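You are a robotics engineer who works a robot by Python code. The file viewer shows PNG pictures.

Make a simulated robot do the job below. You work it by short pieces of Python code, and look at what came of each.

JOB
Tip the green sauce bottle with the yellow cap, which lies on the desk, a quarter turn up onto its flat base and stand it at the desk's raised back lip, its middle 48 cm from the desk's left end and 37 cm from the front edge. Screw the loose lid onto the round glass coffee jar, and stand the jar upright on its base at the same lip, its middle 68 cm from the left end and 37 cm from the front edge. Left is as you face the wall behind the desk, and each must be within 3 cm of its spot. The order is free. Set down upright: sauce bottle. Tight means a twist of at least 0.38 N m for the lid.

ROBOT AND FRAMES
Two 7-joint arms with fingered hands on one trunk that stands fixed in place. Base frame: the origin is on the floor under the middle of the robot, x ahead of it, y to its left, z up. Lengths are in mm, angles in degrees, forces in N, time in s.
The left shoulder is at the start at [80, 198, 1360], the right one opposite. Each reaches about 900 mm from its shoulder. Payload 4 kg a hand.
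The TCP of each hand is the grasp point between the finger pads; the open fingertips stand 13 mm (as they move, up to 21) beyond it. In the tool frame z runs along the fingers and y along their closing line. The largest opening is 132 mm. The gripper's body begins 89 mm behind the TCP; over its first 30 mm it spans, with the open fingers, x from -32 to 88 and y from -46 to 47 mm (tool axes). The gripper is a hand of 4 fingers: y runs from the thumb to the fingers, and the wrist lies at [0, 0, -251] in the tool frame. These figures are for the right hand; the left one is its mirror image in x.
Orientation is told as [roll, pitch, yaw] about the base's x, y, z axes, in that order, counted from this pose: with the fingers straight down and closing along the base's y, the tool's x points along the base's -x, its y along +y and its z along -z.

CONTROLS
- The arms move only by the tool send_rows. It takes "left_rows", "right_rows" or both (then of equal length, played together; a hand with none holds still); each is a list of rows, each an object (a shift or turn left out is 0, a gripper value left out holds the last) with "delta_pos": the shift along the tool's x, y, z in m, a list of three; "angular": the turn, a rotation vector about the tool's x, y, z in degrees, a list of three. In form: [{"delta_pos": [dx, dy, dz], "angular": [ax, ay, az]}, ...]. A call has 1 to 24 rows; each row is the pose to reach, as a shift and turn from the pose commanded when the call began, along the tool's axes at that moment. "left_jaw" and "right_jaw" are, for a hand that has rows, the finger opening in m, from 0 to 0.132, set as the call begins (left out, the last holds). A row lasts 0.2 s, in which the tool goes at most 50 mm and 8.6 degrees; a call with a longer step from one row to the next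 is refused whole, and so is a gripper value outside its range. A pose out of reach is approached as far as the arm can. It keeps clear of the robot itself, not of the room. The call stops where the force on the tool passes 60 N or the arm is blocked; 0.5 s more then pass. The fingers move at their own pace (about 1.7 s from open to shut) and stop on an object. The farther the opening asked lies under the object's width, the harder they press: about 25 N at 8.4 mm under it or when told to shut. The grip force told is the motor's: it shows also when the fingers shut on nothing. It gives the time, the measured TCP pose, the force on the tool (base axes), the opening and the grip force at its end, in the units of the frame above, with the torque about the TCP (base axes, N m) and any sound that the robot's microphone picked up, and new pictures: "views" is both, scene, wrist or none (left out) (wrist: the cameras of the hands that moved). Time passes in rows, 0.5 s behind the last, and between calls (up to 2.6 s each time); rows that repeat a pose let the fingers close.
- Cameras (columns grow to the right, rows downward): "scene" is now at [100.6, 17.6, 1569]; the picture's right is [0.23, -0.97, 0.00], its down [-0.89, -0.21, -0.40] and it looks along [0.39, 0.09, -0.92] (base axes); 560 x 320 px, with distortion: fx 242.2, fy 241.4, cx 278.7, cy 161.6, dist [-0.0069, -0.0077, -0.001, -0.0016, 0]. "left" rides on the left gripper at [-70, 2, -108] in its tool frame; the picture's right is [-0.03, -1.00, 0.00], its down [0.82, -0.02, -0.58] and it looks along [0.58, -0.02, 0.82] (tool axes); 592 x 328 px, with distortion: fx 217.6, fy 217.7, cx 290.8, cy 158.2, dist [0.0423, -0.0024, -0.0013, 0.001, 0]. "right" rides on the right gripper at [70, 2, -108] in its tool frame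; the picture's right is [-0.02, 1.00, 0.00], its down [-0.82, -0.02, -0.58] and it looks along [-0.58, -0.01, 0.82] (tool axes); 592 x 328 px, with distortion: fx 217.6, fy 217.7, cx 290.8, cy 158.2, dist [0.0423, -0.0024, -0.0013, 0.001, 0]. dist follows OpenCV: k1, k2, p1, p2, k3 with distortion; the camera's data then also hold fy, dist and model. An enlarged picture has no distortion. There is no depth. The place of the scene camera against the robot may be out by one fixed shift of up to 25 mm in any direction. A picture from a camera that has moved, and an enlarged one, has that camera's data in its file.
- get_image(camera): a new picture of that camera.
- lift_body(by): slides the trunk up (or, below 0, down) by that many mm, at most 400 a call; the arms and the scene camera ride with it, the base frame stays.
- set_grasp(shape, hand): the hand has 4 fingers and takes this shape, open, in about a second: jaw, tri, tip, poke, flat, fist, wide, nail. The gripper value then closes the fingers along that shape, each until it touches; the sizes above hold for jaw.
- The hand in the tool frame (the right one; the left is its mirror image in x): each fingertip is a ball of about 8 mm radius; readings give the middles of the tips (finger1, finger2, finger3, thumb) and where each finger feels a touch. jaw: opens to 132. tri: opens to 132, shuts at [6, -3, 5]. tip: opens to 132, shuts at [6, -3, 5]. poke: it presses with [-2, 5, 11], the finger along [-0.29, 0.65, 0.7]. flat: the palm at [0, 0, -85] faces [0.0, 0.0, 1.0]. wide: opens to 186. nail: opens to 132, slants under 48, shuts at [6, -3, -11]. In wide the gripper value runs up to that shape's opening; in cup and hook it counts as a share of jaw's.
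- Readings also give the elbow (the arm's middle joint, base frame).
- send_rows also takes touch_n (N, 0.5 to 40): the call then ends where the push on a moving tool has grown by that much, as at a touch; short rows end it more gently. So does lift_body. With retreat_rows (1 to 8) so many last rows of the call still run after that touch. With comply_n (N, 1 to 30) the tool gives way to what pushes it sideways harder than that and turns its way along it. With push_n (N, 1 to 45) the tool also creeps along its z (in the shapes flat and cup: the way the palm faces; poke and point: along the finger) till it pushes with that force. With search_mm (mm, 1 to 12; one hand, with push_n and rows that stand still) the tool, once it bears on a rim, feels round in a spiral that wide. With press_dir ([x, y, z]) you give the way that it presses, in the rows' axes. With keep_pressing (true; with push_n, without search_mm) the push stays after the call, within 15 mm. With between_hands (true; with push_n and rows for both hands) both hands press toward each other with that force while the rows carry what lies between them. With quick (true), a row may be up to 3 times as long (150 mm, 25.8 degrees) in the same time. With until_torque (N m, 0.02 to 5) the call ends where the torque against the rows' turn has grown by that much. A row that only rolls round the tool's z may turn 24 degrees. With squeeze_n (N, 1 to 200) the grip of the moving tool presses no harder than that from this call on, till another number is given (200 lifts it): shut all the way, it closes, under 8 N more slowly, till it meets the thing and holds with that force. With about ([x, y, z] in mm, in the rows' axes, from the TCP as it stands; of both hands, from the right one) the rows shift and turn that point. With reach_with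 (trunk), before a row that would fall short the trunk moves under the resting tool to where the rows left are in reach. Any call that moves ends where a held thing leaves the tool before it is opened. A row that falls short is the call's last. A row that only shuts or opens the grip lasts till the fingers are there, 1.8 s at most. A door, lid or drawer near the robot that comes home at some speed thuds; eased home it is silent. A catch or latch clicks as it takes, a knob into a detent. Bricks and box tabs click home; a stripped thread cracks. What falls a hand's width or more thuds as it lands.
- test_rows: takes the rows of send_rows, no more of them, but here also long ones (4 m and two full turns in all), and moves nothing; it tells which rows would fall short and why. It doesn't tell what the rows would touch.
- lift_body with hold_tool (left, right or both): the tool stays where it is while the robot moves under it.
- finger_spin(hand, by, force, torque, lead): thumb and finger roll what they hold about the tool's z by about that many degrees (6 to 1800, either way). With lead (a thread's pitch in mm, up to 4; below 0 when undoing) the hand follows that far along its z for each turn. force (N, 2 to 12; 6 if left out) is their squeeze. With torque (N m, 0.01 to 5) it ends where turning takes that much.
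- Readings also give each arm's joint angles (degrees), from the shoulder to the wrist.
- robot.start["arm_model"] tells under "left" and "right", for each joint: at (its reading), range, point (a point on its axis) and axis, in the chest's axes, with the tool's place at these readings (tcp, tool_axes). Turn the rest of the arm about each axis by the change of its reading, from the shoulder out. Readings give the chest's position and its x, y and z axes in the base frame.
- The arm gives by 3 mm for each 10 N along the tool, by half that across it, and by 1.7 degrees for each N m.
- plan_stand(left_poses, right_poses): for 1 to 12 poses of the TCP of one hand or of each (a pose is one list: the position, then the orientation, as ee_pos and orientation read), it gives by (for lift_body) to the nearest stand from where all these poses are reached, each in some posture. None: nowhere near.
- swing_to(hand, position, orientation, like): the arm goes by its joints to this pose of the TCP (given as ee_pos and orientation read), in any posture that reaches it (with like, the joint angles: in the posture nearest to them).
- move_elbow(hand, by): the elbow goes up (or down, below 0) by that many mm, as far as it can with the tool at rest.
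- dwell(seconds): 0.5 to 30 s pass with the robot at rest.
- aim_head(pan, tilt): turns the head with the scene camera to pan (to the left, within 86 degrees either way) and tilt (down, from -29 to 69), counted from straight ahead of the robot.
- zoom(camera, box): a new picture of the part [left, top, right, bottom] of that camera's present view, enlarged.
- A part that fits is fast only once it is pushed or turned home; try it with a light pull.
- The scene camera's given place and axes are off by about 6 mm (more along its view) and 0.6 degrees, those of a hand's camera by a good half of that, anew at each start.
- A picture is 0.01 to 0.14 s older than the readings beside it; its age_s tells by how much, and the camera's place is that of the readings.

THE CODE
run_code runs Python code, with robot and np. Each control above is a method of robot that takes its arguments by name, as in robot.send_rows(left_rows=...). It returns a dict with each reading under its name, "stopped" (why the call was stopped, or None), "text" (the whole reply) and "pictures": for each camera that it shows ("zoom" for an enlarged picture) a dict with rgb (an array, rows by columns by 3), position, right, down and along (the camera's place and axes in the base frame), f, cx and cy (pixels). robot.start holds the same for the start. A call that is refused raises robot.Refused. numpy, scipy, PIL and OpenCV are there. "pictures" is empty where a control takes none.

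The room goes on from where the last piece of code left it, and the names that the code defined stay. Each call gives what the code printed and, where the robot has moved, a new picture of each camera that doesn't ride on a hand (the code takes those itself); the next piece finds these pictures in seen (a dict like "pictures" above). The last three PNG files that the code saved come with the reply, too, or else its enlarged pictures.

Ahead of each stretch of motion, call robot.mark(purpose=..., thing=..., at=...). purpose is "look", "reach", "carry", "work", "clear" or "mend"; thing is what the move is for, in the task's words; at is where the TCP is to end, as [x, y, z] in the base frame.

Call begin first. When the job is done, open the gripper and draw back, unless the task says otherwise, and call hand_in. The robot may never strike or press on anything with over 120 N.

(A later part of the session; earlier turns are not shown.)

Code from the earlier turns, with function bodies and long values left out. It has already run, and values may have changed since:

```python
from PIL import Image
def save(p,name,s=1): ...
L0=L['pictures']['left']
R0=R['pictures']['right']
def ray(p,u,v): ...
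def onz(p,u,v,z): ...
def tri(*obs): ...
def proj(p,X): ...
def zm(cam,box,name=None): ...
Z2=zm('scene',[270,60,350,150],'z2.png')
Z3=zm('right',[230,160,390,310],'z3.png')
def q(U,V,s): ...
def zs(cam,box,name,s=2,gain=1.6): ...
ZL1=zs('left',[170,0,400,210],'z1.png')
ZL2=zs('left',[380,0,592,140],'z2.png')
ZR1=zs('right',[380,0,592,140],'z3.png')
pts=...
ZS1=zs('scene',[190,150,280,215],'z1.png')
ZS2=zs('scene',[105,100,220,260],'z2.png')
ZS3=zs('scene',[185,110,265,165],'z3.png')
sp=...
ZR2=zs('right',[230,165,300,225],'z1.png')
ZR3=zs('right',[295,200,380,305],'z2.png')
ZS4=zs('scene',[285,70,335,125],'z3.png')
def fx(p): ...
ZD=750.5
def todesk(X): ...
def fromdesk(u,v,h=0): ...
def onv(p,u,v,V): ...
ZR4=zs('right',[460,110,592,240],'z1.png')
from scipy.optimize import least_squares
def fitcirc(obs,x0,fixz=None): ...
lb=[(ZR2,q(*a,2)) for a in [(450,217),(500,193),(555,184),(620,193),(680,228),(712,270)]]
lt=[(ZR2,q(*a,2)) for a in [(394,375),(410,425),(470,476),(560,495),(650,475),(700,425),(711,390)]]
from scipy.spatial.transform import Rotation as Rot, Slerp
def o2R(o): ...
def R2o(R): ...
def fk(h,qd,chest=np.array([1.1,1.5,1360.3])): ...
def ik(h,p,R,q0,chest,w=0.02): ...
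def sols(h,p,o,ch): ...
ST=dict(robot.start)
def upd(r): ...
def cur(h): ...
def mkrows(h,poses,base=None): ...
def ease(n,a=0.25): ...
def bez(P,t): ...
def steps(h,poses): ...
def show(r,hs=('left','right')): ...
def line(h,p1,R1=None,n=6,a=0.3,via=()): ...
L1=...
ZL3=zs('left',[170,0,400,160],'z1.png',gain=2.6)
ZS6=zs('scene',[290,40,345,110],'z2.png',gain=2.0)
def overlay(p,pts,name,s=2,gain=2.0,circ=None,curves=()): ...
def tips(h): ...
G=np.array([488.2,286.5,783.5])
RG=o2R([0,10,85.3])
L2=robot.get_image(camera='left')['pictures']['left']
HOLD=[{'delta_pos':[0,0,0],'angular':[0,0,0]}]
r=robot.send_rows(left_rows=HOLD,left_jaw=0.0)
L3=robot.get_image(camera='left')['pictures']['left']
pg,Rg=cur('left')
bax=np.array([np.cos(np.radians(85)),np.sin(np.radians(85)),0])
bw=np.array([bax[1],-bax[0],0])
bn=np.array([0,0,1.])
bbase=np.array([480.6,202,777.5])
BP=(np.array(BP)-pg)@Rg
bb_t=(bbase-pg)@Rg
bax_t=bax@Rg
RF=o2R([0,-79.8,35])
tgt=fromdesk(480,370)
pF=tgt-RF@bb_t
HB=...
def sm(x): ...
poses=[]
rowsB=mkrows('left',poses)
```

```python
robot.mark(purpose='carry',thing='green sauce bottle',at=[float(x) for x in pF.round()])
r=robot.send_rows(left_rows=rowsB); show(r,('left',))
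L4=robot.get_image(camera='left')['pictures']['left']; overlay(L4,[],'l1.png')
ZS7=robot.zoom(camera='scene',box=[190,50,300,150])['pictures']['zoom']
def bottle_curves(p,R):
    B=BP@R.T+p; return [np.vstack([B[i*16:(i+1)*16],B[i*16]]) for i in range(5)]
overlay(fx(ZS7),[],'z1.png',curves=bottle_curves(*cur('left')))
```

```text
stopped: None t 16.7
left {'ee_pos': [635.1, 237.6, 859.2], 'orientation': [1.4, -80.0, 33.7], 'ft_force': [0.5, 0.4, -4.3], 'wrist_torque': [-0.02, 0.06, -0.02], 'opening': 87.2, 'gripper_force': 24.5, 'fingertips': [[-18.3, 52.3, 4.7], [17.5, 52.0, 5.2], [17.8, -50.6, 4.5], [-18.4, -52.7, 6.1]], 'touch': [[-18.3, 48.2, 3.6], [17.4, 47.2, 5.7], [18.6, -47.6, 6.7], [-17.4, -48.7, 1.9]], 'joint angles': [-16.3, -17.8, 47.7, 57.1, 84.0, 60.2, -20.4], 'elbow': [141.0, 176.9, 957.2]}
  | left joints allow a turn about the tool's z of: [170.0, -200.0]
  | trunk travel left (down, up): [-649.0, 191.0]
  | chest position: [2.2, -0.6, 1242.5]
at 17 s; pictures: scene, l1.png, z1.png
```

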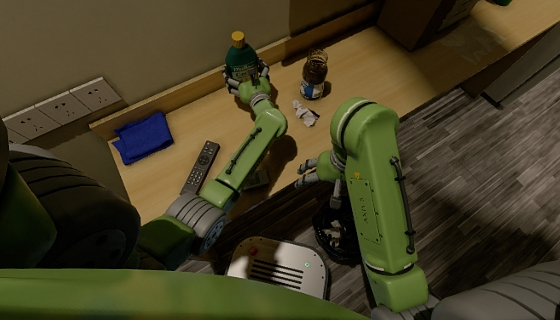

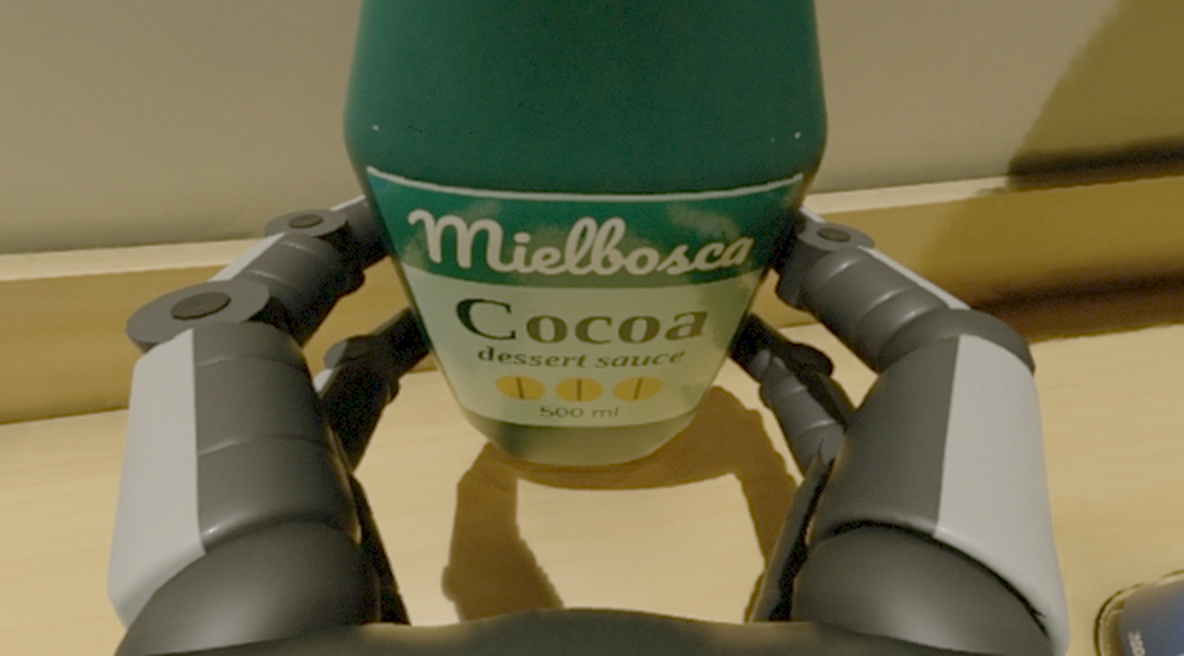

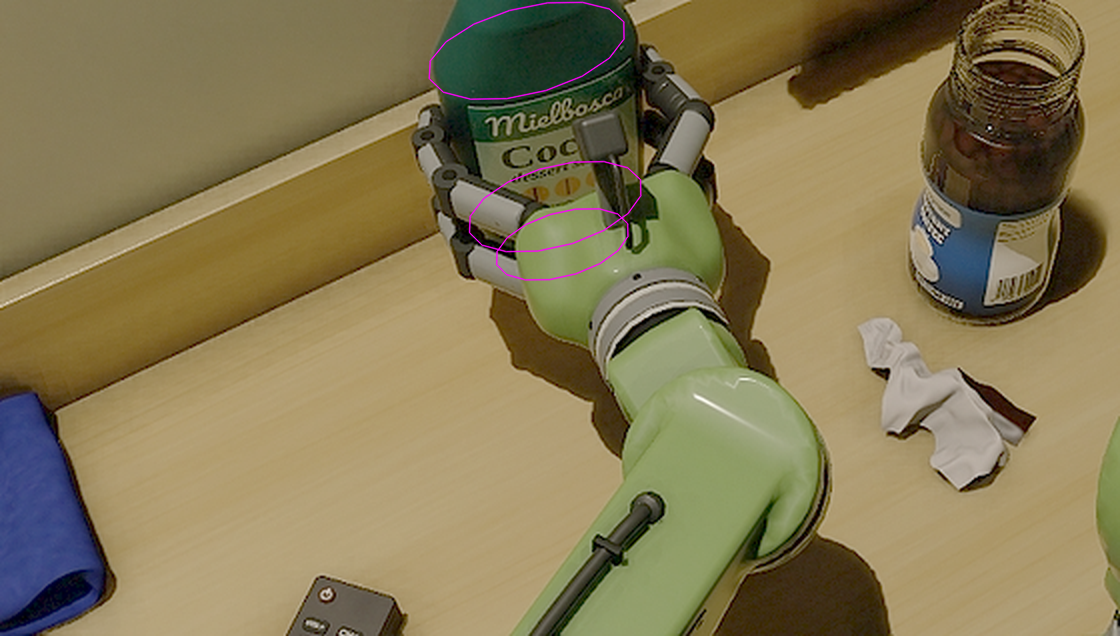

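```python
pc,Rc=cur('left')
def toolcam(p,pos,R):
    c=dict(p);c['position']=(np.array(p['position'])-pos)@R
    for k in('right','down','along'):c[k]=np.array(p[k])@R
    return c
c3=toolcam(L3,pg,Rg);c4=toolcam(L4,pc,Rc)
f3=[((587,186),804.5),((369,156),797),((803,164),797),((580,390),804.5),((580,415),804.5),((585,281),804.5),((518,387),803),((641,388),803)]
f4=[((587,196),),((367,166),),((803,174),),((580,390),),((580,412),),((585,288),),((519,387),),((640,388),)]
X=np.array([(onz(L3,*q(*a,2),z)-pg)@Rg for a,z in f3]);uv=np.array([q(*a[0],2) for a in f4])
def ff(x): return (proj(c4,(X-[0,0,5])@Rot.from_rotvec([0,np.radians(x[0]),0]).as_matrix().T+[x[1],0,5+x[2]])-uv).ravel()
rr=least_squares(ff,[0,0,0]);print(rr.x,np.abs(rr.fun).max())
Rs=Rot.from_rotvec([0,np.radians(rr.x[0]),0]).as_matrix()
ax=Rc@Rs@bax_t;print('axis now',ax.round(3),'base',(pc+Rc@(Rs@(bb_t-[0,0,5])+[rr.x[1],0,5+rr.x[2]])).round(1))
ZS8=robot.zoom(camera='scene',box=[200,20,290,110])['pictures']['zoom']
overlay(fx(ZS8),[],'z1.png',curves=bottle_curves(pc,Rc))
print('lip foot',todesk(onz(L4,*q(1,424,2),ZD)),todesk(onz(L4,*q(1183,323,2),ZD)))
```

```text
[-2.421187   -1.89636213  0.72597099] 1.512867297278035
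axis now [-0.036 -0.029  0.999] base [643.  243.4 775.9]
lip foot [213.5073811  434.41061882   0.        ] [858.31203422 403.55328887   0.        ]
at 17 s; pictures: z1.png
```

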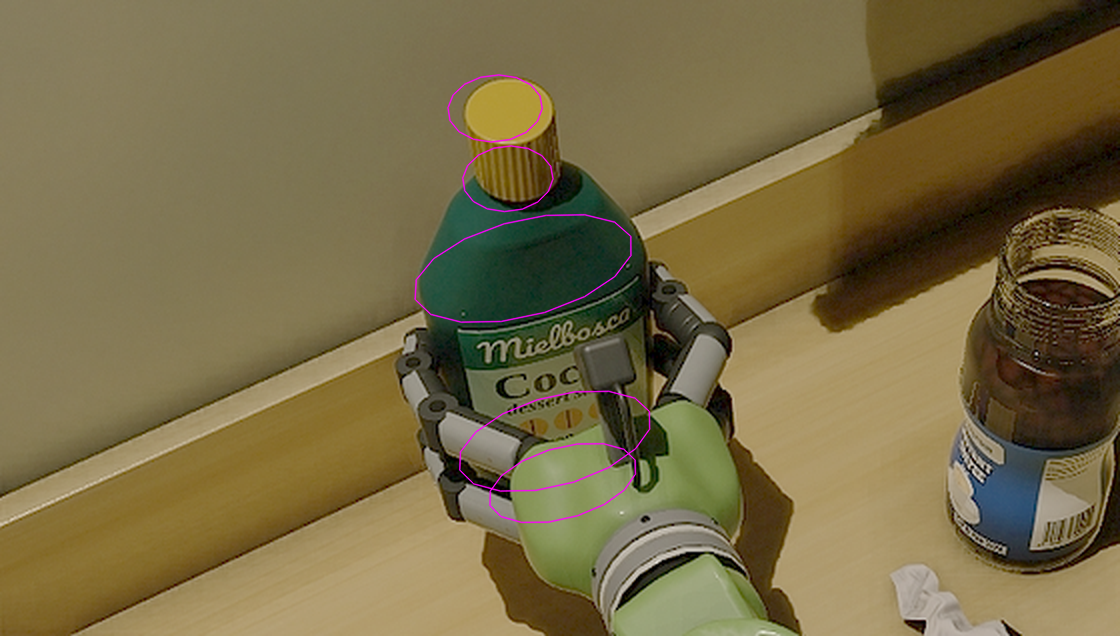

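```python
rv=np.cross(ax,[0,0,1]);Rn=Rot.from_rotvec(rv).as_matrix()@Rc
bb2=Rs@(bb_t-[0,0,5])+[rr.x[1],0,5+rr.x[2]]
pS=tgt-Rn@bb2;print(pS.round(1),R2o(Rn).round(1))
sl=Slerp([0,1],Rot.from_matrix([Rc,Rn]))
poses=[(pc+(pS+[0,0,7]-pc)*t,sl(t).as_matrix()) for t in (.25,.5,.75,1)]+[(pS+[0,0,7-1.5*k],Rn) for k in range(1,11)]
r=robot.send_rows(left_rows=mkrows('left',poses),touch_n=3.5); show(r,('left',))
L5=robot.get_image(camera='left')['pictures']['left']; overlay(L5,[],'l1.png')
```

```text
[634.8 236.5 834.1] [  0.3 -77.4  34.8]
stopped: stopped in row 10 (left hand): the force on the tool changed by as much as was asked; the commanded pose now lies on the row's line, as far along as the tool got t 19.1
left {'ee_pos': [636.9, 236.4, 837.1], 'orientation': [1.1, -77.3, 33.9], 'ft_force': [0.1, 0.9, -2.6], 'wrist_torque': [-0.07, 0.05, 0.02], 'opening': 87.2, 'gripper_force': 24.5, 'fingertips': [[-18.3, 52.3, 4.7], [17.5, 52.0, 5.2], [17.8, -50.6, 4.5], [-18.4, -52.7, 6.1]], 'touch': [[-18.0, 49.1, 4.2], [18.3, 46.9, 5.4], [18.4, -46.9, 7.1], [-18.2, -48.5, 2.0]], 'joint angles': [-16.1, -16.5, 46.7, 55.0, 86.2, 59.8, -20.2], 'elbow': [145.0, 177.4, 956.4]}
  | left joints allow a turn about the tool's z of: [170.0, -200.0]
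  | trunk travel left (down, up): [-653.0, 187.0]
  | chest position: [2.0, -0.6, 1242.4]
  | stopped in row 10 (left hand): the force on the tool changed by as much as was asked; the commanded pose now lies on the row's line, as far along as the tool got
at 19 s; pictures: scene, l1.png
```

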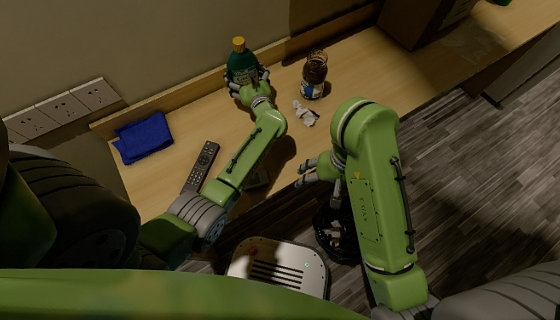

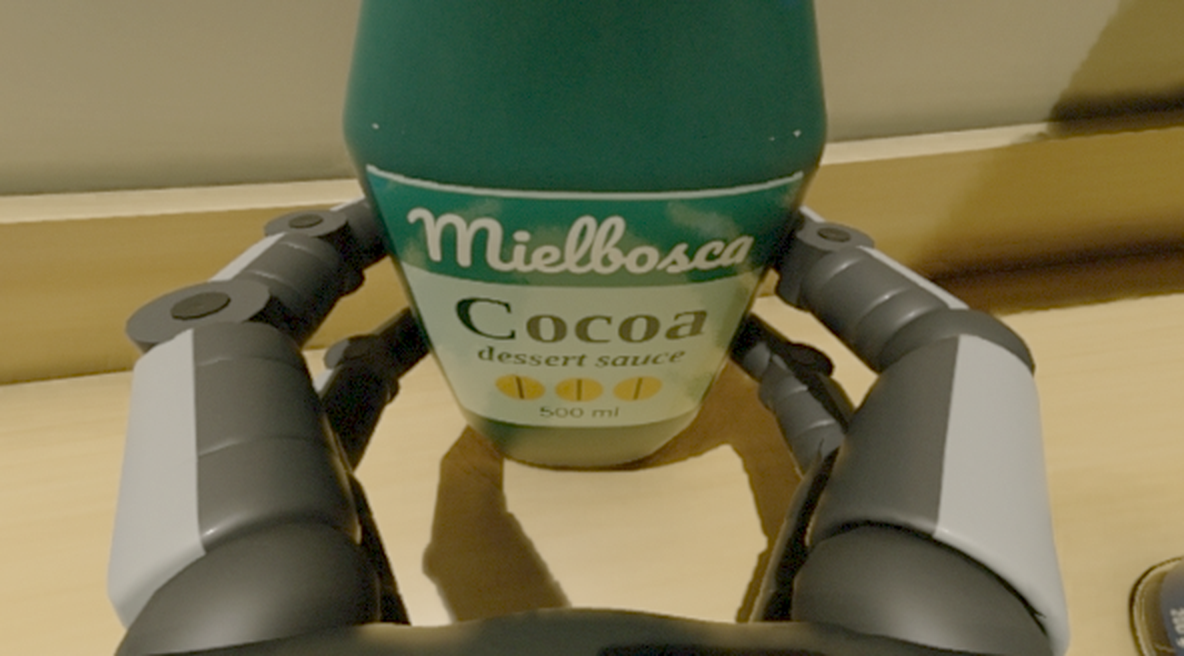

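```python
pc,Rc=cur('left');f=np.array([np.cos(np.radians(35)),np.sin(np.radians(35)),0])
pe=pc-52*f+[0,0,4]
robot.mark(purpose='clear',thing='green sauce bottle',at=[float(x) for x in pe.round()])
poses=[(pc+[0,0,-0.7],Rc)]*3+line('left',pe,n=5)
r=robot.send_rows(left_rows=mkrows('left',poses),left_jaw=0.12); show(r,('left',))
L6=robot.get_image(camera='left')['pictures']['left']; overlay(L6,[],'l1.png')
ZS9=fx(robot.zoom(camera='scene',box=[200,20,340,150])['pictures']['zoom'])
pl,Rl=cur('left')
def circ(c,r,n=40): return np.array([np.array(c)+r*np.array([np.cos(t),np.sin(t),0]) for t in np.linspace(0,2*np.pi,n)])
overlay(ZS9,[pl-251*Rl[:,2]],'z1.png',curves=[circ(tgt+[0,0,212],18)])
```

```text
stopped: None t 22.4
left {'ee_pos': [593.0, 205.5, 841.1], 'orientation': [1.2, -77.4, 33.9], 'ft_force': [0.7, 0.3, 0.2], 'wrist_torque': [0.0, 0.01, 0.01], 'opening': 119.9, 'gripper_force': 0.1, 'fingertips': [[-18.2, 67.8, 5.4], [17.9, 68.2, 4.7], [18.0, -67.5, 5.9], [-18.6, -67.7, 5.8]], 'joint angles': [-23.1, -23.9, 49.5, 60.5, 83.5, 68.3, -22.1], 'elbow': [112.3, 184.6, 953.7]}
  | left joints allow a turn about the tool's z of: [170.0, -200.0]
  | trunk travel left (down, up): [-653.0, 187.0]
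  | chest position: [1.0, -0.1, 1241.8]
at 22 s; pictures: scene, l1.png, z1.png
```

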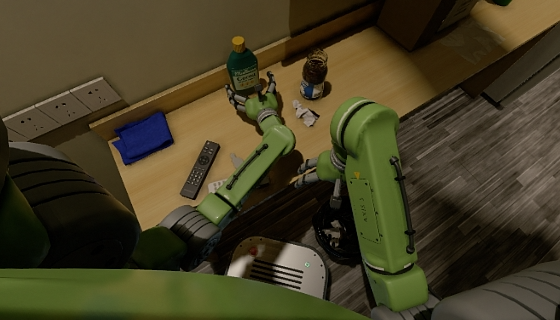

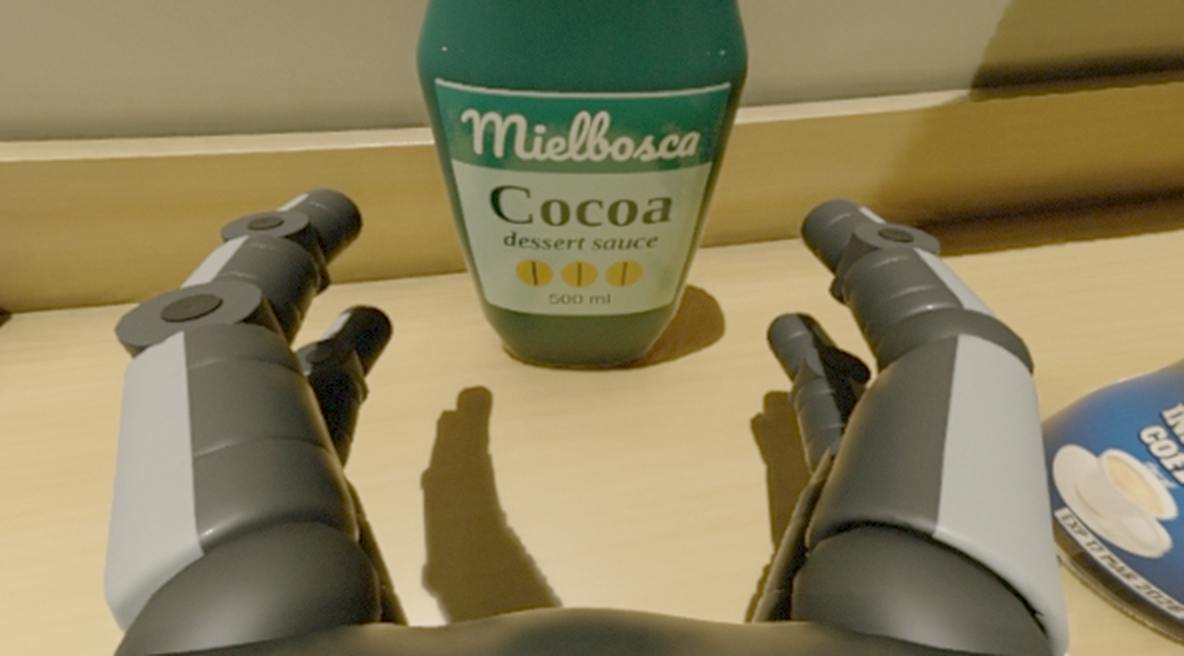

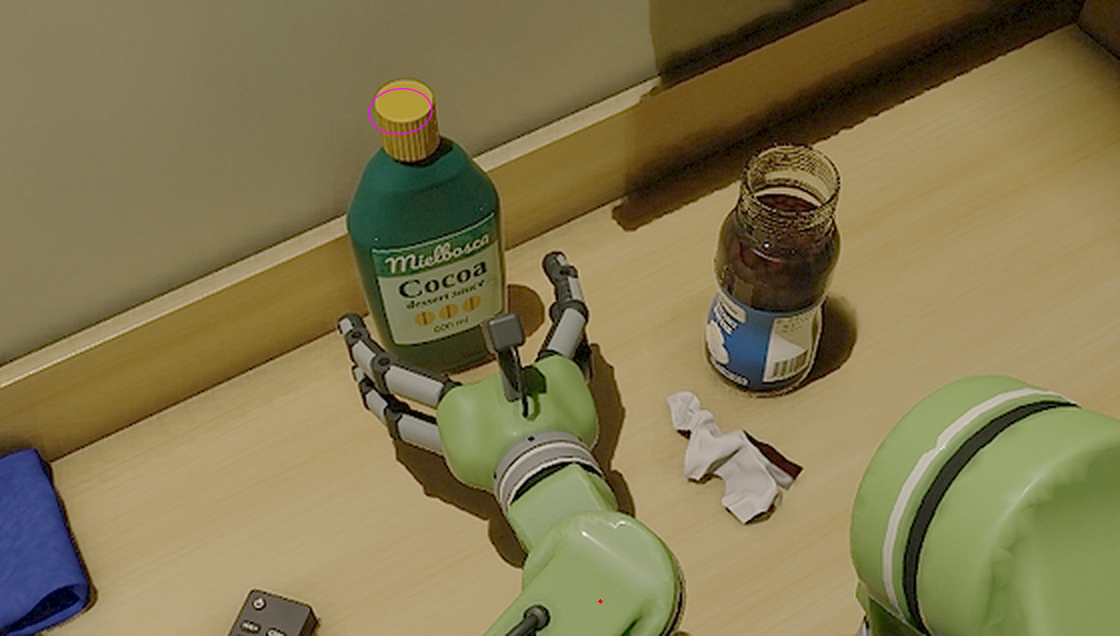

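```python
p0,_=cur('right');LID=np.array([593.1,-150.1,770.])
poses=[(bez([p0,[400,-170,915],[593,-150,900],[593,-150,835]],t),o2R([0,0,205*min(1,t/0.93)])) for t in ease(18,0.22)]
print(steps('right',poses));rows=mkrows('right',poses);t_=robot.test_rows(right_rows=rows)['text'];print(t_)
if t_.startswith('every row'):
    robot.mark(purpose='reach',thing='lid of the coffee jar',at=[593,-150,770])
    r=robot.send_rows(right_rows=rows,right_jaw=0.08,quick=True); show(r,('right',))
    R1=robot.get_image(camera='right')['pictures']['right']
    overlay(R1,tips('right'),'r1.png',curves=[circ([593.1,-150.1,776.5],32),circ([593.1,-150.1,750.5],32)])
```

```text
(np.float64(26.2), np.float64(14.6))
every row is in reach
right fingertips at the last pose, as now bent (base frame): [[640.0, -211.0, 830.0], [607.0, -226.0, 830.0], [545.0, -92.0, 830.0], [578.0, -77.0, 830.0]]
stopped: None t 26.5
right {'ee_pos': [594.4, -150.2, 833.9], 'orientation': [0.1, -0.3, -155.1], 'ft_force': [0.0, 0.5, -0.4], 'wrist_torque': [-0.02, -0.02, -0.03], 'opening': 80.2, 'gripper_force': 0.1, 'fingertips': [[18.0, 47.4, 5.2], [-18.2, 47.6, 5.6], [-18.1, -48.4, 4.6], [18.0, -49.2, 5.5]], 'joint angles': [-5.3, 12.2, 67.3, 17.9, 138.7, 120.3, -150.7], 'elbow': [283.7, -176.6, 1085.5]}
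  | right joints allow a turn about the tool's z of: [340.0, -20.0]
  | trunk travel left (down, up): [-653.0, 187.0]
  | chest position: [3.4, 0.2, 1243.0]
at 27 s; pictures: scene, r1.png
```

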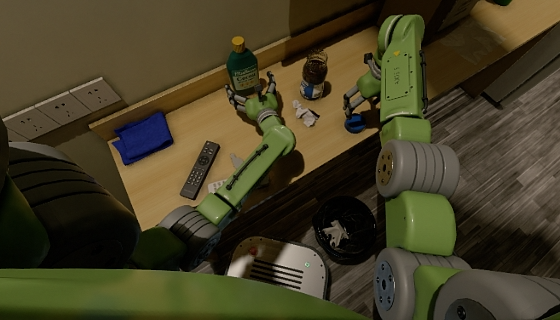

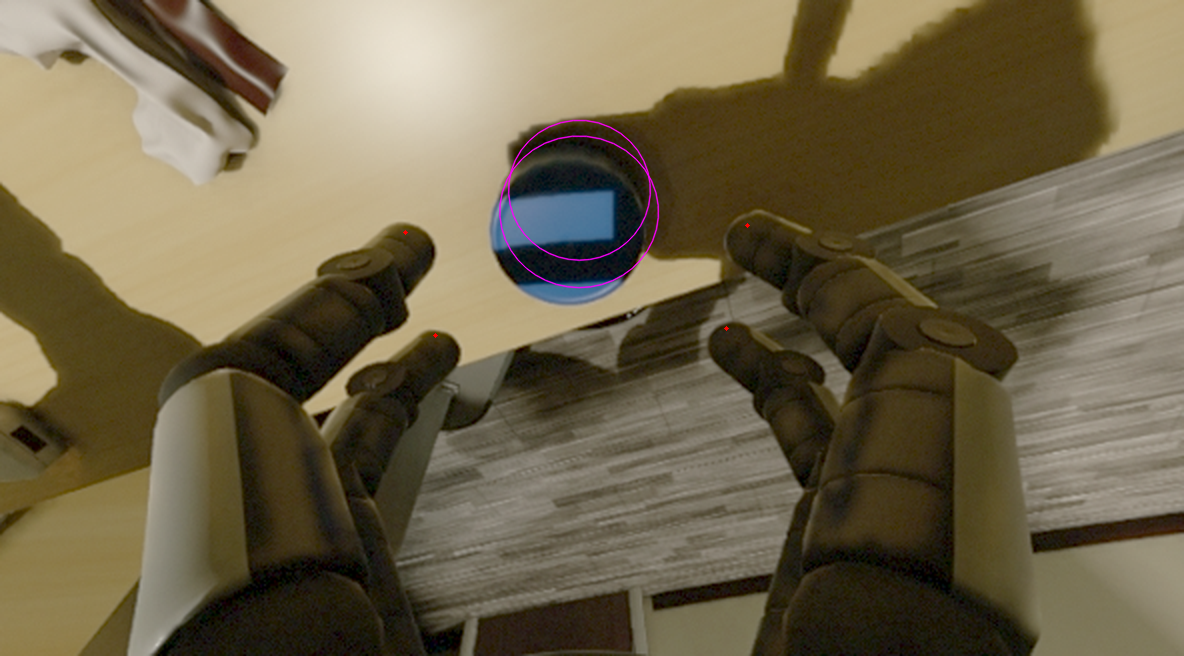

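```python
pR1,RR1=cur('right')
ZR7=zs('right',[225,55,345,165],'z1.png',gain=2.4)
ZR8=zs('right',[0,0,170,100],'z2.png',gain=1.6)
ZS10=zs('scene',[285,90,375,140],'z3.png',gain=2.0)
```

```text
at 27 s; pictures: z1.png, z2.png, z3.png
```

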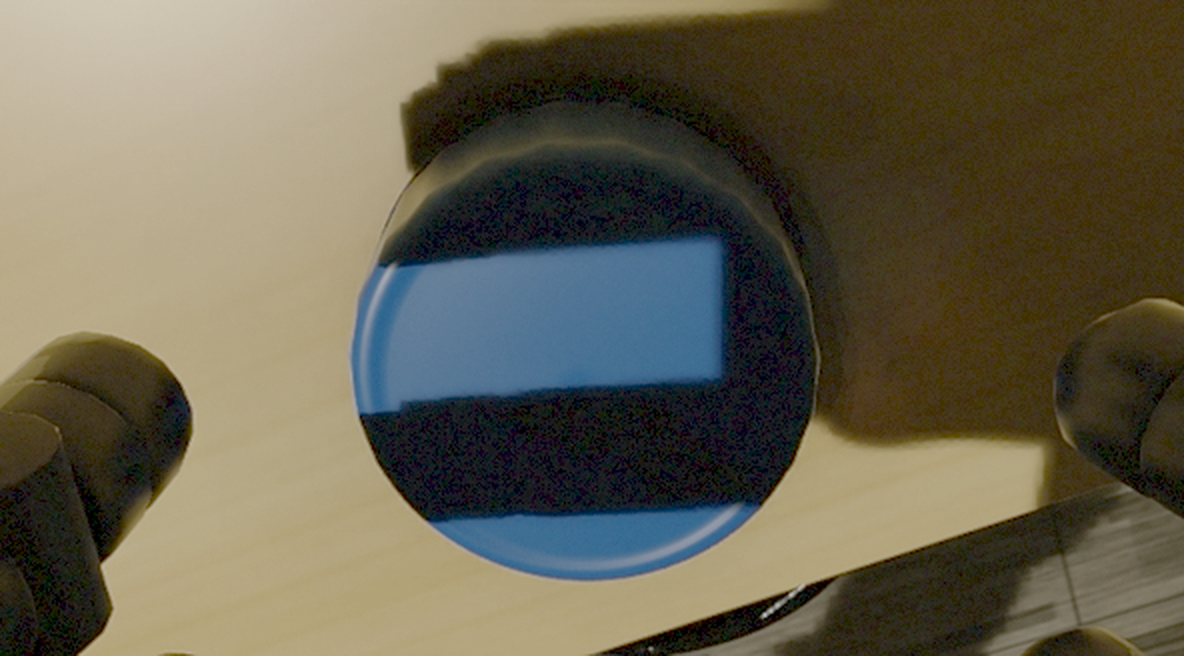

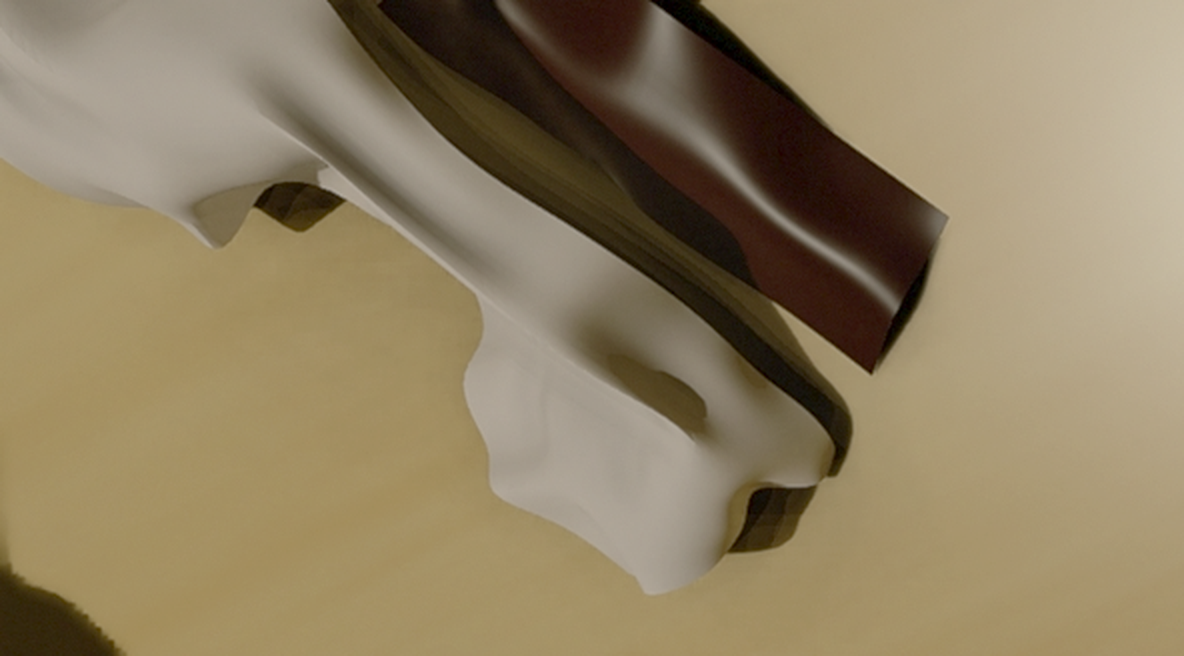

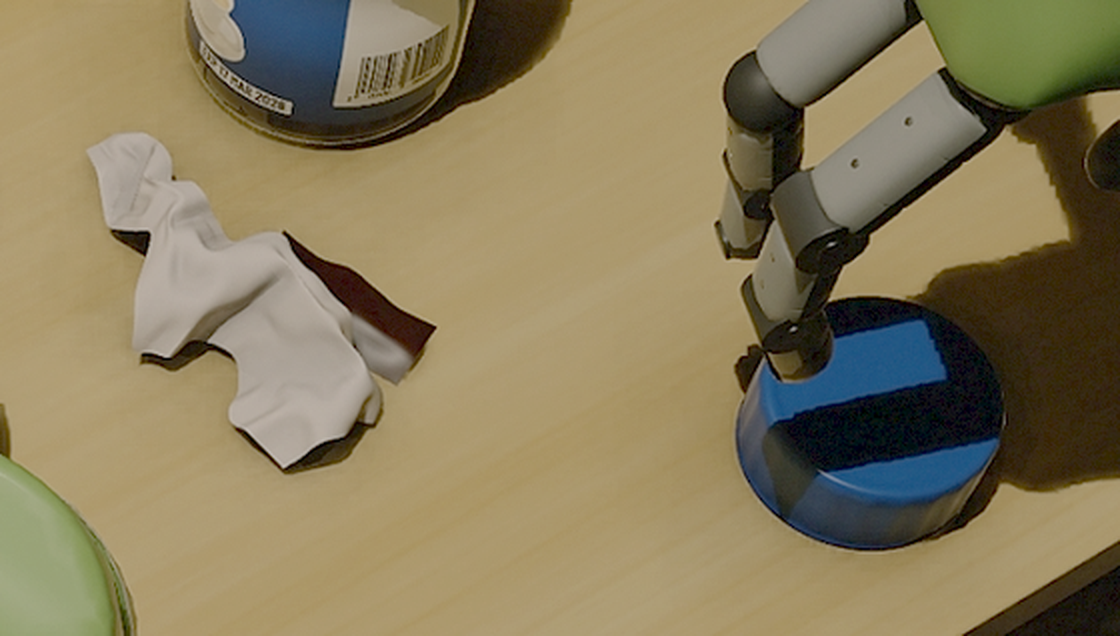

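```python
def crop(p,box,name,s=6,gain=1.8):
    a=np.asarray(p['rgb']).astype(float)[box[1]:box[3],box[0]:box[2]]/255
    im=Image.fromarray((a**(1/gain)*255).astype(np.uint8));im.resize((im.width*s,im.height*s),Image.LANCZOS).save(name)
crop(Z3,[290,25,420,125],'z1.png',8)
crop(Z2,[195,195,325,310],'z2.png',7)
```

```text
at 27 s; pictures: z1.png, z2.png
```

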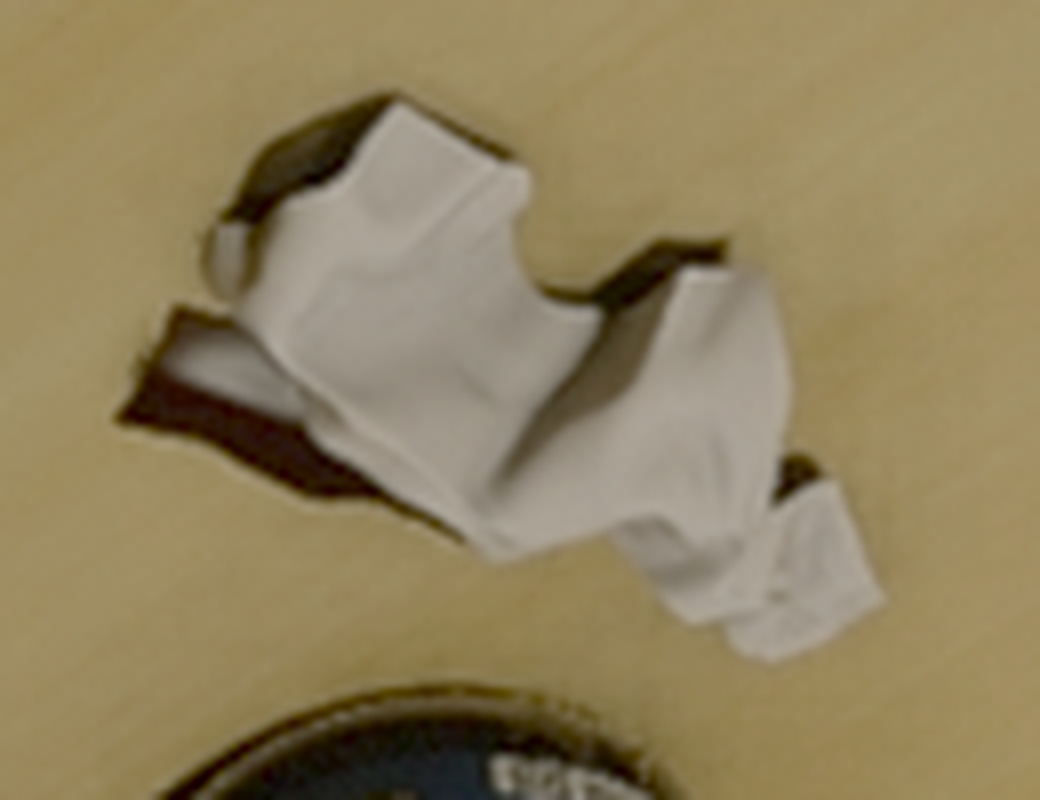

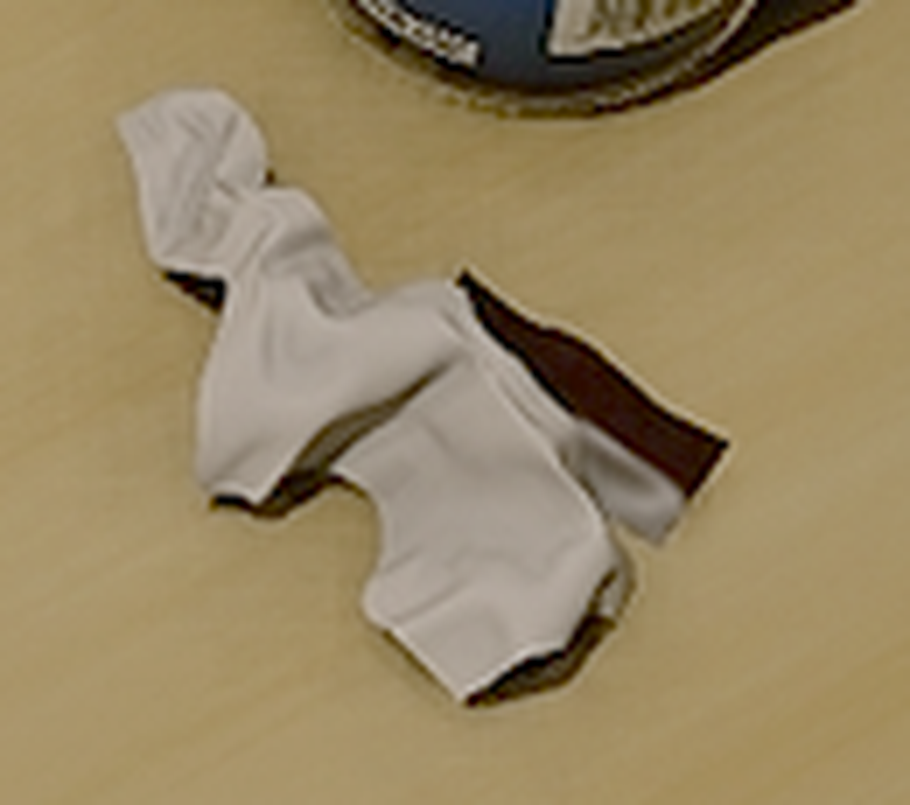

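```python
def corr(p,x):
    C=np.stack([p['right'],p['down'],p['along']],1).astype(float)
    c=dict(p);c['position']=np.array(p['position'],float)+C@x[:3]
    C2=C@Rot.from_rotvec(np.radians(x[3:6])).as_matrix()
    c['right'],c['down'],c['along']=C2.T;return c
def cq(U,V,s,ox,oy): a=q(U,V,s);return (a[0]+ox,a[1]+oy)
OBS={}
def add(n,cam,p,uv,sig=0.8): OBS.setdefault(n,[]).append((cam,p,uv,sig))
for k,(a,b) in pts.items():
    sg=2 if k in('notch','tipstain') else .8
    add(k,'L',ZL2,q(*a,2),sg);add(k,'R',ZR1,q(*b,2),sg);add(k,'S',ZS1,q(*sp[k],2),sg)
add('pwr','L',ZL3,q(225,245,2));add('notch','L',ZL3,q(308,514,2),2)
for n,a,b,c in (('lab bl',(450,472),(637,432),(598,177)),('lab tl',(386,32),(376,357),(852,186)),('bean1',(539,403),(591,341),(643,246)),('lab mid',(403,179),(442,378),(787,183))):
    add(n,'L',ZL3,q(*a,2),1.2);add(n,'S',ZS3,q(*b,2),1.2);add(n,'R',ZR4,q(*c,2),1.2)
add('j1','R',ZR3,q(549,105,2),1.2);add('j1','S',ZS4,q(540,547,2),1.2);add('j1','S',ZS6,q(510,526,2),1.2);add('j1','S',ZS10,q(333,106,2),1.2)
add('j2','R',ZR3,q(577,254,2),1.2);add('j2','S',ZS4,q(561,431,2),1.2);add('j2','S',ZS6,q(531,409,2),1.2)
for n,a,b,c,d in (('wA',(948,217),(436,327),(113,421),(731,441)),('wB',(872,374),(397,385),(178,306),(660,546)),('pC',None,(86,151),(886,601),(116,122)),('pD',None,(283,469),(398,100),(462,700))):
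    if a: add(n,'R',ZR8,q(*a,2))
    add(n,'S',ZS10,q(*b,2));add(n,'R',Z3,cq(*c,8,290,25),.6);add(n,'S',Z2,cq(*d,7,195,195),.6)
add('sh1','R',ZR7,q(722,238,2),2);add('sh1','S',ZS10,q(927,320,2),1.5);add('sh2','R',ZR7,q(722,379,2),2);add('sh2','S',ZS10,q(946,379,2),1.5)
LT=[('R',ZR7,q(*a,2)) for a in [(351,355),(360,414),(385,472),(431,520),(520,572),(585,580),(680,562),(762,504),(805,430),(820,362)]]+[('S',ZS10,q(*a,2)) for a in [(860,297),(915,305),(960,330),(995,375)]]+[('R',p,uv) for p,uv in lt]
LB=[('S',ZS10,q(*a,2)) for a in [(736,428),(745,475),(790,525),(870,549),(920,541)]]+[('R',p,uv) for p,uv in lb]+[('R',ZR7,q(412,176,2))]
FE=[('L',ZL2,q(610,621,2)),('L',ZL2,q(1183,293,2)),('L',ZL1,q(853,609,2)),('R',ZR1,q(375,1,2)),('R',ZR1,q(1,354,2)),('R',ZR2,q(489,1,2)),('R',ZR2,q(1,461,2)),('S',ZS2,q(690,596,2)),('S',ZS1,q(755,635,2)),('S',ZS1,q(1119,413,2)),('R',ZR7,q(1045,504,2)),('R',ZR7,q(600,651,2)),('S',ZS10,q(965,635,2)),('S',ZS10,q(1119,540,2)),('R',R1,q(1183,131,2))]
names=list(OBS)
X0=np.array([tri(*[((fx(p) if c=='S' else p),*uv) for c,p,uv,s in OBS[n]])[0] for n in names])
CI={'S':0,'L':6,'R':12}
def bares(x,verb=False):
    cc={};
    def cam(c,p):
        if id(p) not in cc: cc[id(p)]=corr(p,x[CI[c]:CI[c]+6])
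        return cc[id(p)]
    lx,ly,zt,rt,rb,zd,th,dd=x[18:26];X=x[26:].reshape(-1,3);res=[]
    for n,P in zip(names,X):
        for c,p,uv,s in OBS[n]:
            e=(proj(cam(c,p),P)[0]-uv);d=np.linalg.norm(P-p['position']);sg=np.hypot(s,0.4*p['f']/d)
            res+=list(e/sg)
            if verb: print(n,c,(e*d/p['f']).round(1),end=' | ')
        if n in('notch','tipstain'):res.append((P[2]-zd-0.7)/0.7)
    for c,p,uv in LT: res.append((np.linalg.norm(onz(cam(c,p),*uv,zt)[:2]-[lx,ly])-rt)/0.6)
    for c,p,uv in LB: res.append((np.linalg.norm(onz(cam(c,p),*uv,zd+0.5)[:2]-[lx,ly])-rb)/0.6)
    for c,p,uv in FE: res.append((onz(cam(c,p),*uv,zd)[:2]@[np.cos(np.radians(th)),np.sin(np.radians(th))]-dd)/1.0)
    res+=list(x[0:3]/15)+list(x[3:6]/0.45)+list(x[6:9]/2.5)+list(x[9:12]/0.25)+list(x[12:15]/2.5)+list(x[15:18]/0.25)
    return np.array(res)
x0=np.r_[np.zeros(18),591,-148,775,32,32,750.5,45,252,X0.ravel()]
ba=least_squares(bares,x0,loss='soft_l1');xb=ba.x
cov=np.linalg.inv(ba.jac.T@ba.jac);sd=np.sqrt(np.diag(cov))
print('S',xb[:6].round(2),sd[:6].round(2));print('L',xb[6:12].round(2),sd[6:12].round(2));print('R',xb[12:18].round(2),sd[12:18].round(2));print('lid,desk',xb[18:26].round(2),sd[18:26].round(2));print('rms',np.sqrt(np.mean(ba.fun**2)))
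_=bares(xb,True);print();print({n:P.round(1) for n,P in zip(names,xb[26:].reshape(-1,3))})
CAL={'scene':xb[:6],'left':xb[6:12],'right':xb[12:18]}
overlay(corr(R1,CAL['right']),tips('right'),'r1.png',circ=8,curves=[circ([xb[18],xb[19],xb[20]],xb[21])])
```

```text
S [16.82  3.29  3.05  0.15  0.19 -0.04] [3.08 3.5  2.41 0.23 0.19 0.12]
L [ 0.81  3.51  0.58 -0.26 -0.14  0.05] [1.12 2.1  1.68 0.26 0.17 0.1 ]
R [-0.48 -1.92 -0.23  0.12  0.21  0.28] [0.87 1.6  1.85 0.16 0.13 0.13]
lid,desk [ 586.24 -148.59  778.61   31.53   31.94  752.99   45.06  248.82] [0.75 0.36 2.23 0.33 0.43 2.12 0.15 1.18]
rms 0.38370896990649334
btn L [ 0.  -0.1] | btn R [0.1 0.1] | btn S [-0.   0.2] | pwr L [0.1 0.1] | pwr R [0.2 0. ] | pwr S [0.2 0.2] | pwr L [ 0.1 -0.1] | ok L [-0.  0.] | ok R [ 0.  -0.1] | ok S [ 0.1 -0.2] | 5 L [-0.  -0.3] | 5 R [ 0.2 -0.3] | 5 S [ 0.2 -0.1] | scrA L [-0.   0.2] | scrA R [-0.1 -0. ] | scrA S [ 0.  -0.2] | scrB L [-0.   0.2] | scrB R [-0.2 -0.2] | scrB S [-0.1 -0.4] | scrC L [-0.1  0.1] | scrC R [0.  0.1] | scrC S [ 0.1 -0.1] | scrD L [0.  0.1] | scrD R [-0.1  0.3] | scrD S [-0.2  0.2] | notch L [-0.3 -0.5] | notch R [-0.5 -0.3] | notch S [-0.5 -1.2] | notch L [-1.  1.] | tipstain L [1.3 0. ] | tipstain R [-0.1 -0.6] | tipstain S [-1.4 -0.3] | lab bl L [0.2 0. ] | lab bl S [-0.   0.2] | lab bl R [ 0.2 -0. ] | lab tl L [-0.1  0. ] | lab tl S [-0.2 -0. ] | lab tl R [-0.4  0.3] | bean1 L [-0.1 -0. ] | bean1 S [ 0.  -0.1] | bean1 R [-0.  0.] | lab mid L [0.1 0. ] | lab mid S [0. 0.] | lab mid R [ 0.1 -0.2] | j1 R [-0.1  0.1] | j1 S [-0.2 -0.2] | j1 S [-0.2  0.1] | j1 S [0.2 0.1] | j2 R [ 0.3 -0.1] | j2 S [ 0.2 -0.3] | j2 S [0.2 0.3] | wA R [ 0.1 -0. ] | wA S [-0.1  0. ] | wA R [0.  0.6] | wA S [-0.1  0.4] | wB R [-0. -0.] | wB S [-0.1 -0.1] | wB R [-0.1  0. ] | wB S [0.1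 0.3] | pC S [ 0.1 -0.1] | pC R [ 0.3 -0.4] | pC S [ 0.2 -0. ] | pD S [ 0. -0.] | pD R [-0.1  0.1] | pD S [-0.2  0.1] | sh1 R [0.3 0.1] | sh1 S [-0.7 -0.1] | sh2 R [-0.3 -0.1] | sh2 S [0.6 0. ] | 
{'btn': array([264.6, 191.9, 773.7]), 'pwr': array([399.3, 293.5, 774.6]), 'ok': array([341.7, 287.2, 774.4]), '5': array([287.4, 291.9, 774.3]), 'scrA': array([340.2, 117.9, 773.3]), 'scrB': array([312.1, 101.9, 773.6]), 'scrC': array([294.1, 135. , 773.7]), 'scrD': array([322.3, 151. , 773.1]), 'notch': array([383.7, 203.5, 753.5]), 'tipstain': array([345.8, 185.4, 753.5]), 'lab bl': array([443.8, 248.4, 799.6]), 'lab tl': array([450. , 335.1, 800.1]), 'bean1': array([467.6, 269.4, 806.9]), 'lab mid': array([447.8, 312.5, 800.2]), 'j1': array([647.7,   8. , 776.1]), 'j2': array([650.2,   8.5, 837. ]), 'wA': array([598.2, -32.2, 754.1]), 'wB': array([576.9, -24.8, 754.6]), 'pC': array([633.5,  73.6, 755. ]), 'pD': array([5.429e+02, 5.000e-01, 7.557e+02]), 'sh1': array([ 612.4, -157. ,  779.3]), 'sh2': array([ 595. , -164.8,  779.5])}
at 27 s; pictures: r1.png
```

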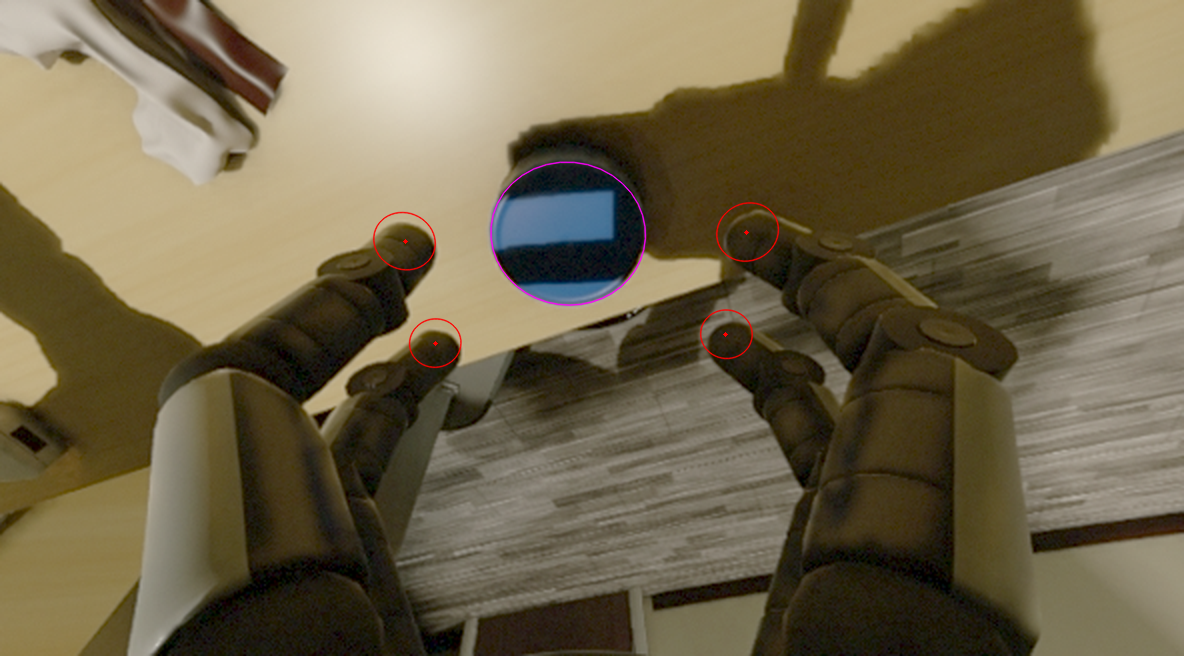

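```python
ZD=753.0
robot.mark(purpose='reach',thing='lid of the coffee jar',at=[586,-149,772])
G=np.array([586.2,-148.6,772.0]);RG=o2R([0,0,205])
poses=line('right',G,RG,n=6,via=[[586.2,-148.6,810]])
r=robot.send_rows(right_rows=mkrows('right',poses)); show(r,('right',))
R2=corr(robot.get_image(camera='right')['pictures']['right'],CAL['right'])
overlay(R2,tips('right'),'r1.png',circ=8,curves=[circ([xb[18],xb[19],xb[20]],xb[21])])
e=np.array(r['right_ee_pos'])-G
if r['stopped'] is None and np.abs(e).max()<2.5:
    r=robot.send_rows(right_rows=HOLD,right_jaw=0.0); show(r,('right',))
    ZR9=corr(robot.zoom(camera='right',box=[190,70,390,210])['pictures']['zoom'],CAL['right'])
    overlay(ZR9,tips('right'),'z1.png',gain=2.4,circ=8,curves=[circ([xb[18],xb[19],xb[20]],xb[21])])
```

```text
stopped: None t 29.0
right {'ee_pos': [585.2, -148.0, 775.4], 'orientation': [0.2, 0.2, -155.1], 'ft_force': [0.8, -0.2, 0.7], 'wrist_torque': [0.0, 0.03, 0.02], 'opening': 80.2, 'gripper_force': 0.1, 'fingertips': [[18.0, 47.4, 5.2], [-18.2, 47.6, 5.6], [-18.1, -48.4, 4.6], [18.0, -49.2, 5.5]], 'joint angles': [-5.5, 9.6, 60.4, 21.7, 143.7, 111.4, -145.6], 'elbow': [277.1, -178.1, 1052.9]}
  | right joints allow a turn about the tool's z of: [330.0, -30.0]
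  | trunk travel left (down, up): [-653.0, 187.0]
  | chest position: [3.2, 0.2, 1243.0]
at 29 s; pictures: scene, r1.png
```

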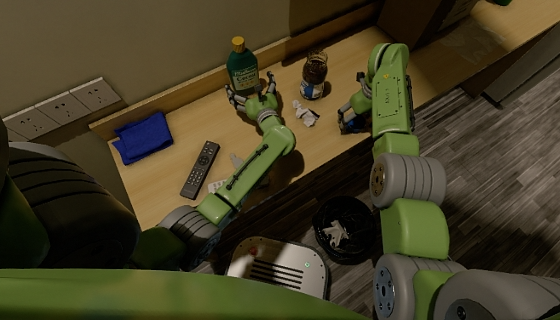

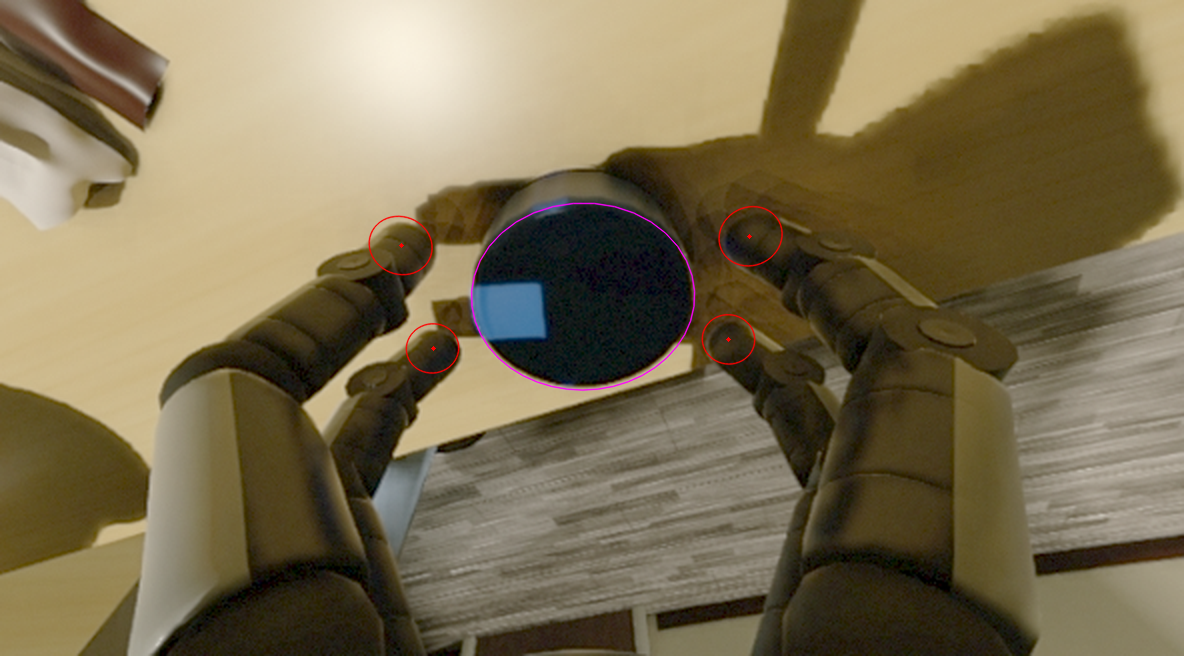

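```python
R2raw=robot.get_image(camera='right')['pictures']['right']
def camin(p,pos,R):
    C=np.stack([p['right'],p['down'],p['along']],1);return (np.array(p['position'])-pos)@R, R.T@C
for n,p,pos,o in (('R0',R0,[308.6,-75.5,1011],[0,-.1,.1]),('R1',R1,[594.4,-150.2,833.9],[.1,-.3,-155.1]),('R2',R2raw,[585.2,-148,775.4],[.2,.2,-155.1]),
  ('L0',L0,[333.9,505.4,1010.1],[-.1,.1,0]),('L1',L1,[486.6,284.4,881.4],[.1,10.1,85]),('L2',L2,[488.8,284.6,782.7],[-.1,9.9,84.8]),('L3',L3,[488,286.8,782.4],[-.2,10.2,84.9]),('L4',L4,[635.1,237.6,859.2],[1.4,-80,33.7]),('L5',L5,[636.9,236.4,837.1],[1.1,-77.3,33.9]),('L6',L6,[593,205.5,841.1],[1.2,-77.4,33.9])):
    t,C=camin(p,np.array(pos),o2R(o));print(n,p['position'],t.round(1),Rot.from_matrix(C).as_euler('xyz',degrees=True).round(2))
print(fk('right',ST['right_joint angles'],np.array(ST['chest position']))[0])
```

```text
R0 [ 237.5  -76.2 1119. ] [  70.9   -0.6 -108.1] [-3.517e+01  8.000e-02  9.157e+01]
R1 [ 658.4 -123.1  943.7] [  68.9    2.6 -110.2] [-3.516e+01 -4.000e-02  9.147e+01]
R2 [ 648.5 -121.1  882.8] [  69.1    2.6 -107.2] [-3.530e+01 -2.000e-02  9.147e+01]
L0 [ 401.3  505.4 1119.3] [ -67.2   -0.2 -109.3] [-35.07  -0.12 -91.51]
L1 [490.9 372.  975.5] [ -69.8    3.5 -108. ] [-3.53e+01  4.00e-02 -9.15e+01]
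L2 [494.4 373.4 878.3] [ -71.2    2.3 -109.5] [-3.547e+01  6.000e-02 -9.154e+01]
L3 [493.4 372.6 876.9] [ -67.8    1.9 -108.2] [-3.523e+01  6.000e-02 -9.152e+01]
L4 [557.5 184.2 946.6] [ -69.7    1.3 -107.9] [-3.514e+01  4.000e-02 -9.138e+01]
L5 [561.5 184.2 928.6] [ -69.1    0.8 -109.6] [-35.27  -0.14 -91.43]
L6 [517.9 154.3 934.9] [ -71.7    1.7 -109.2] [-3.518e+01 -5.000e-02 -9.148e+01]
[ 585.85494783 -149.738764    776.16752709]
at 29 s; pictures: none, as the robot has not moved
```

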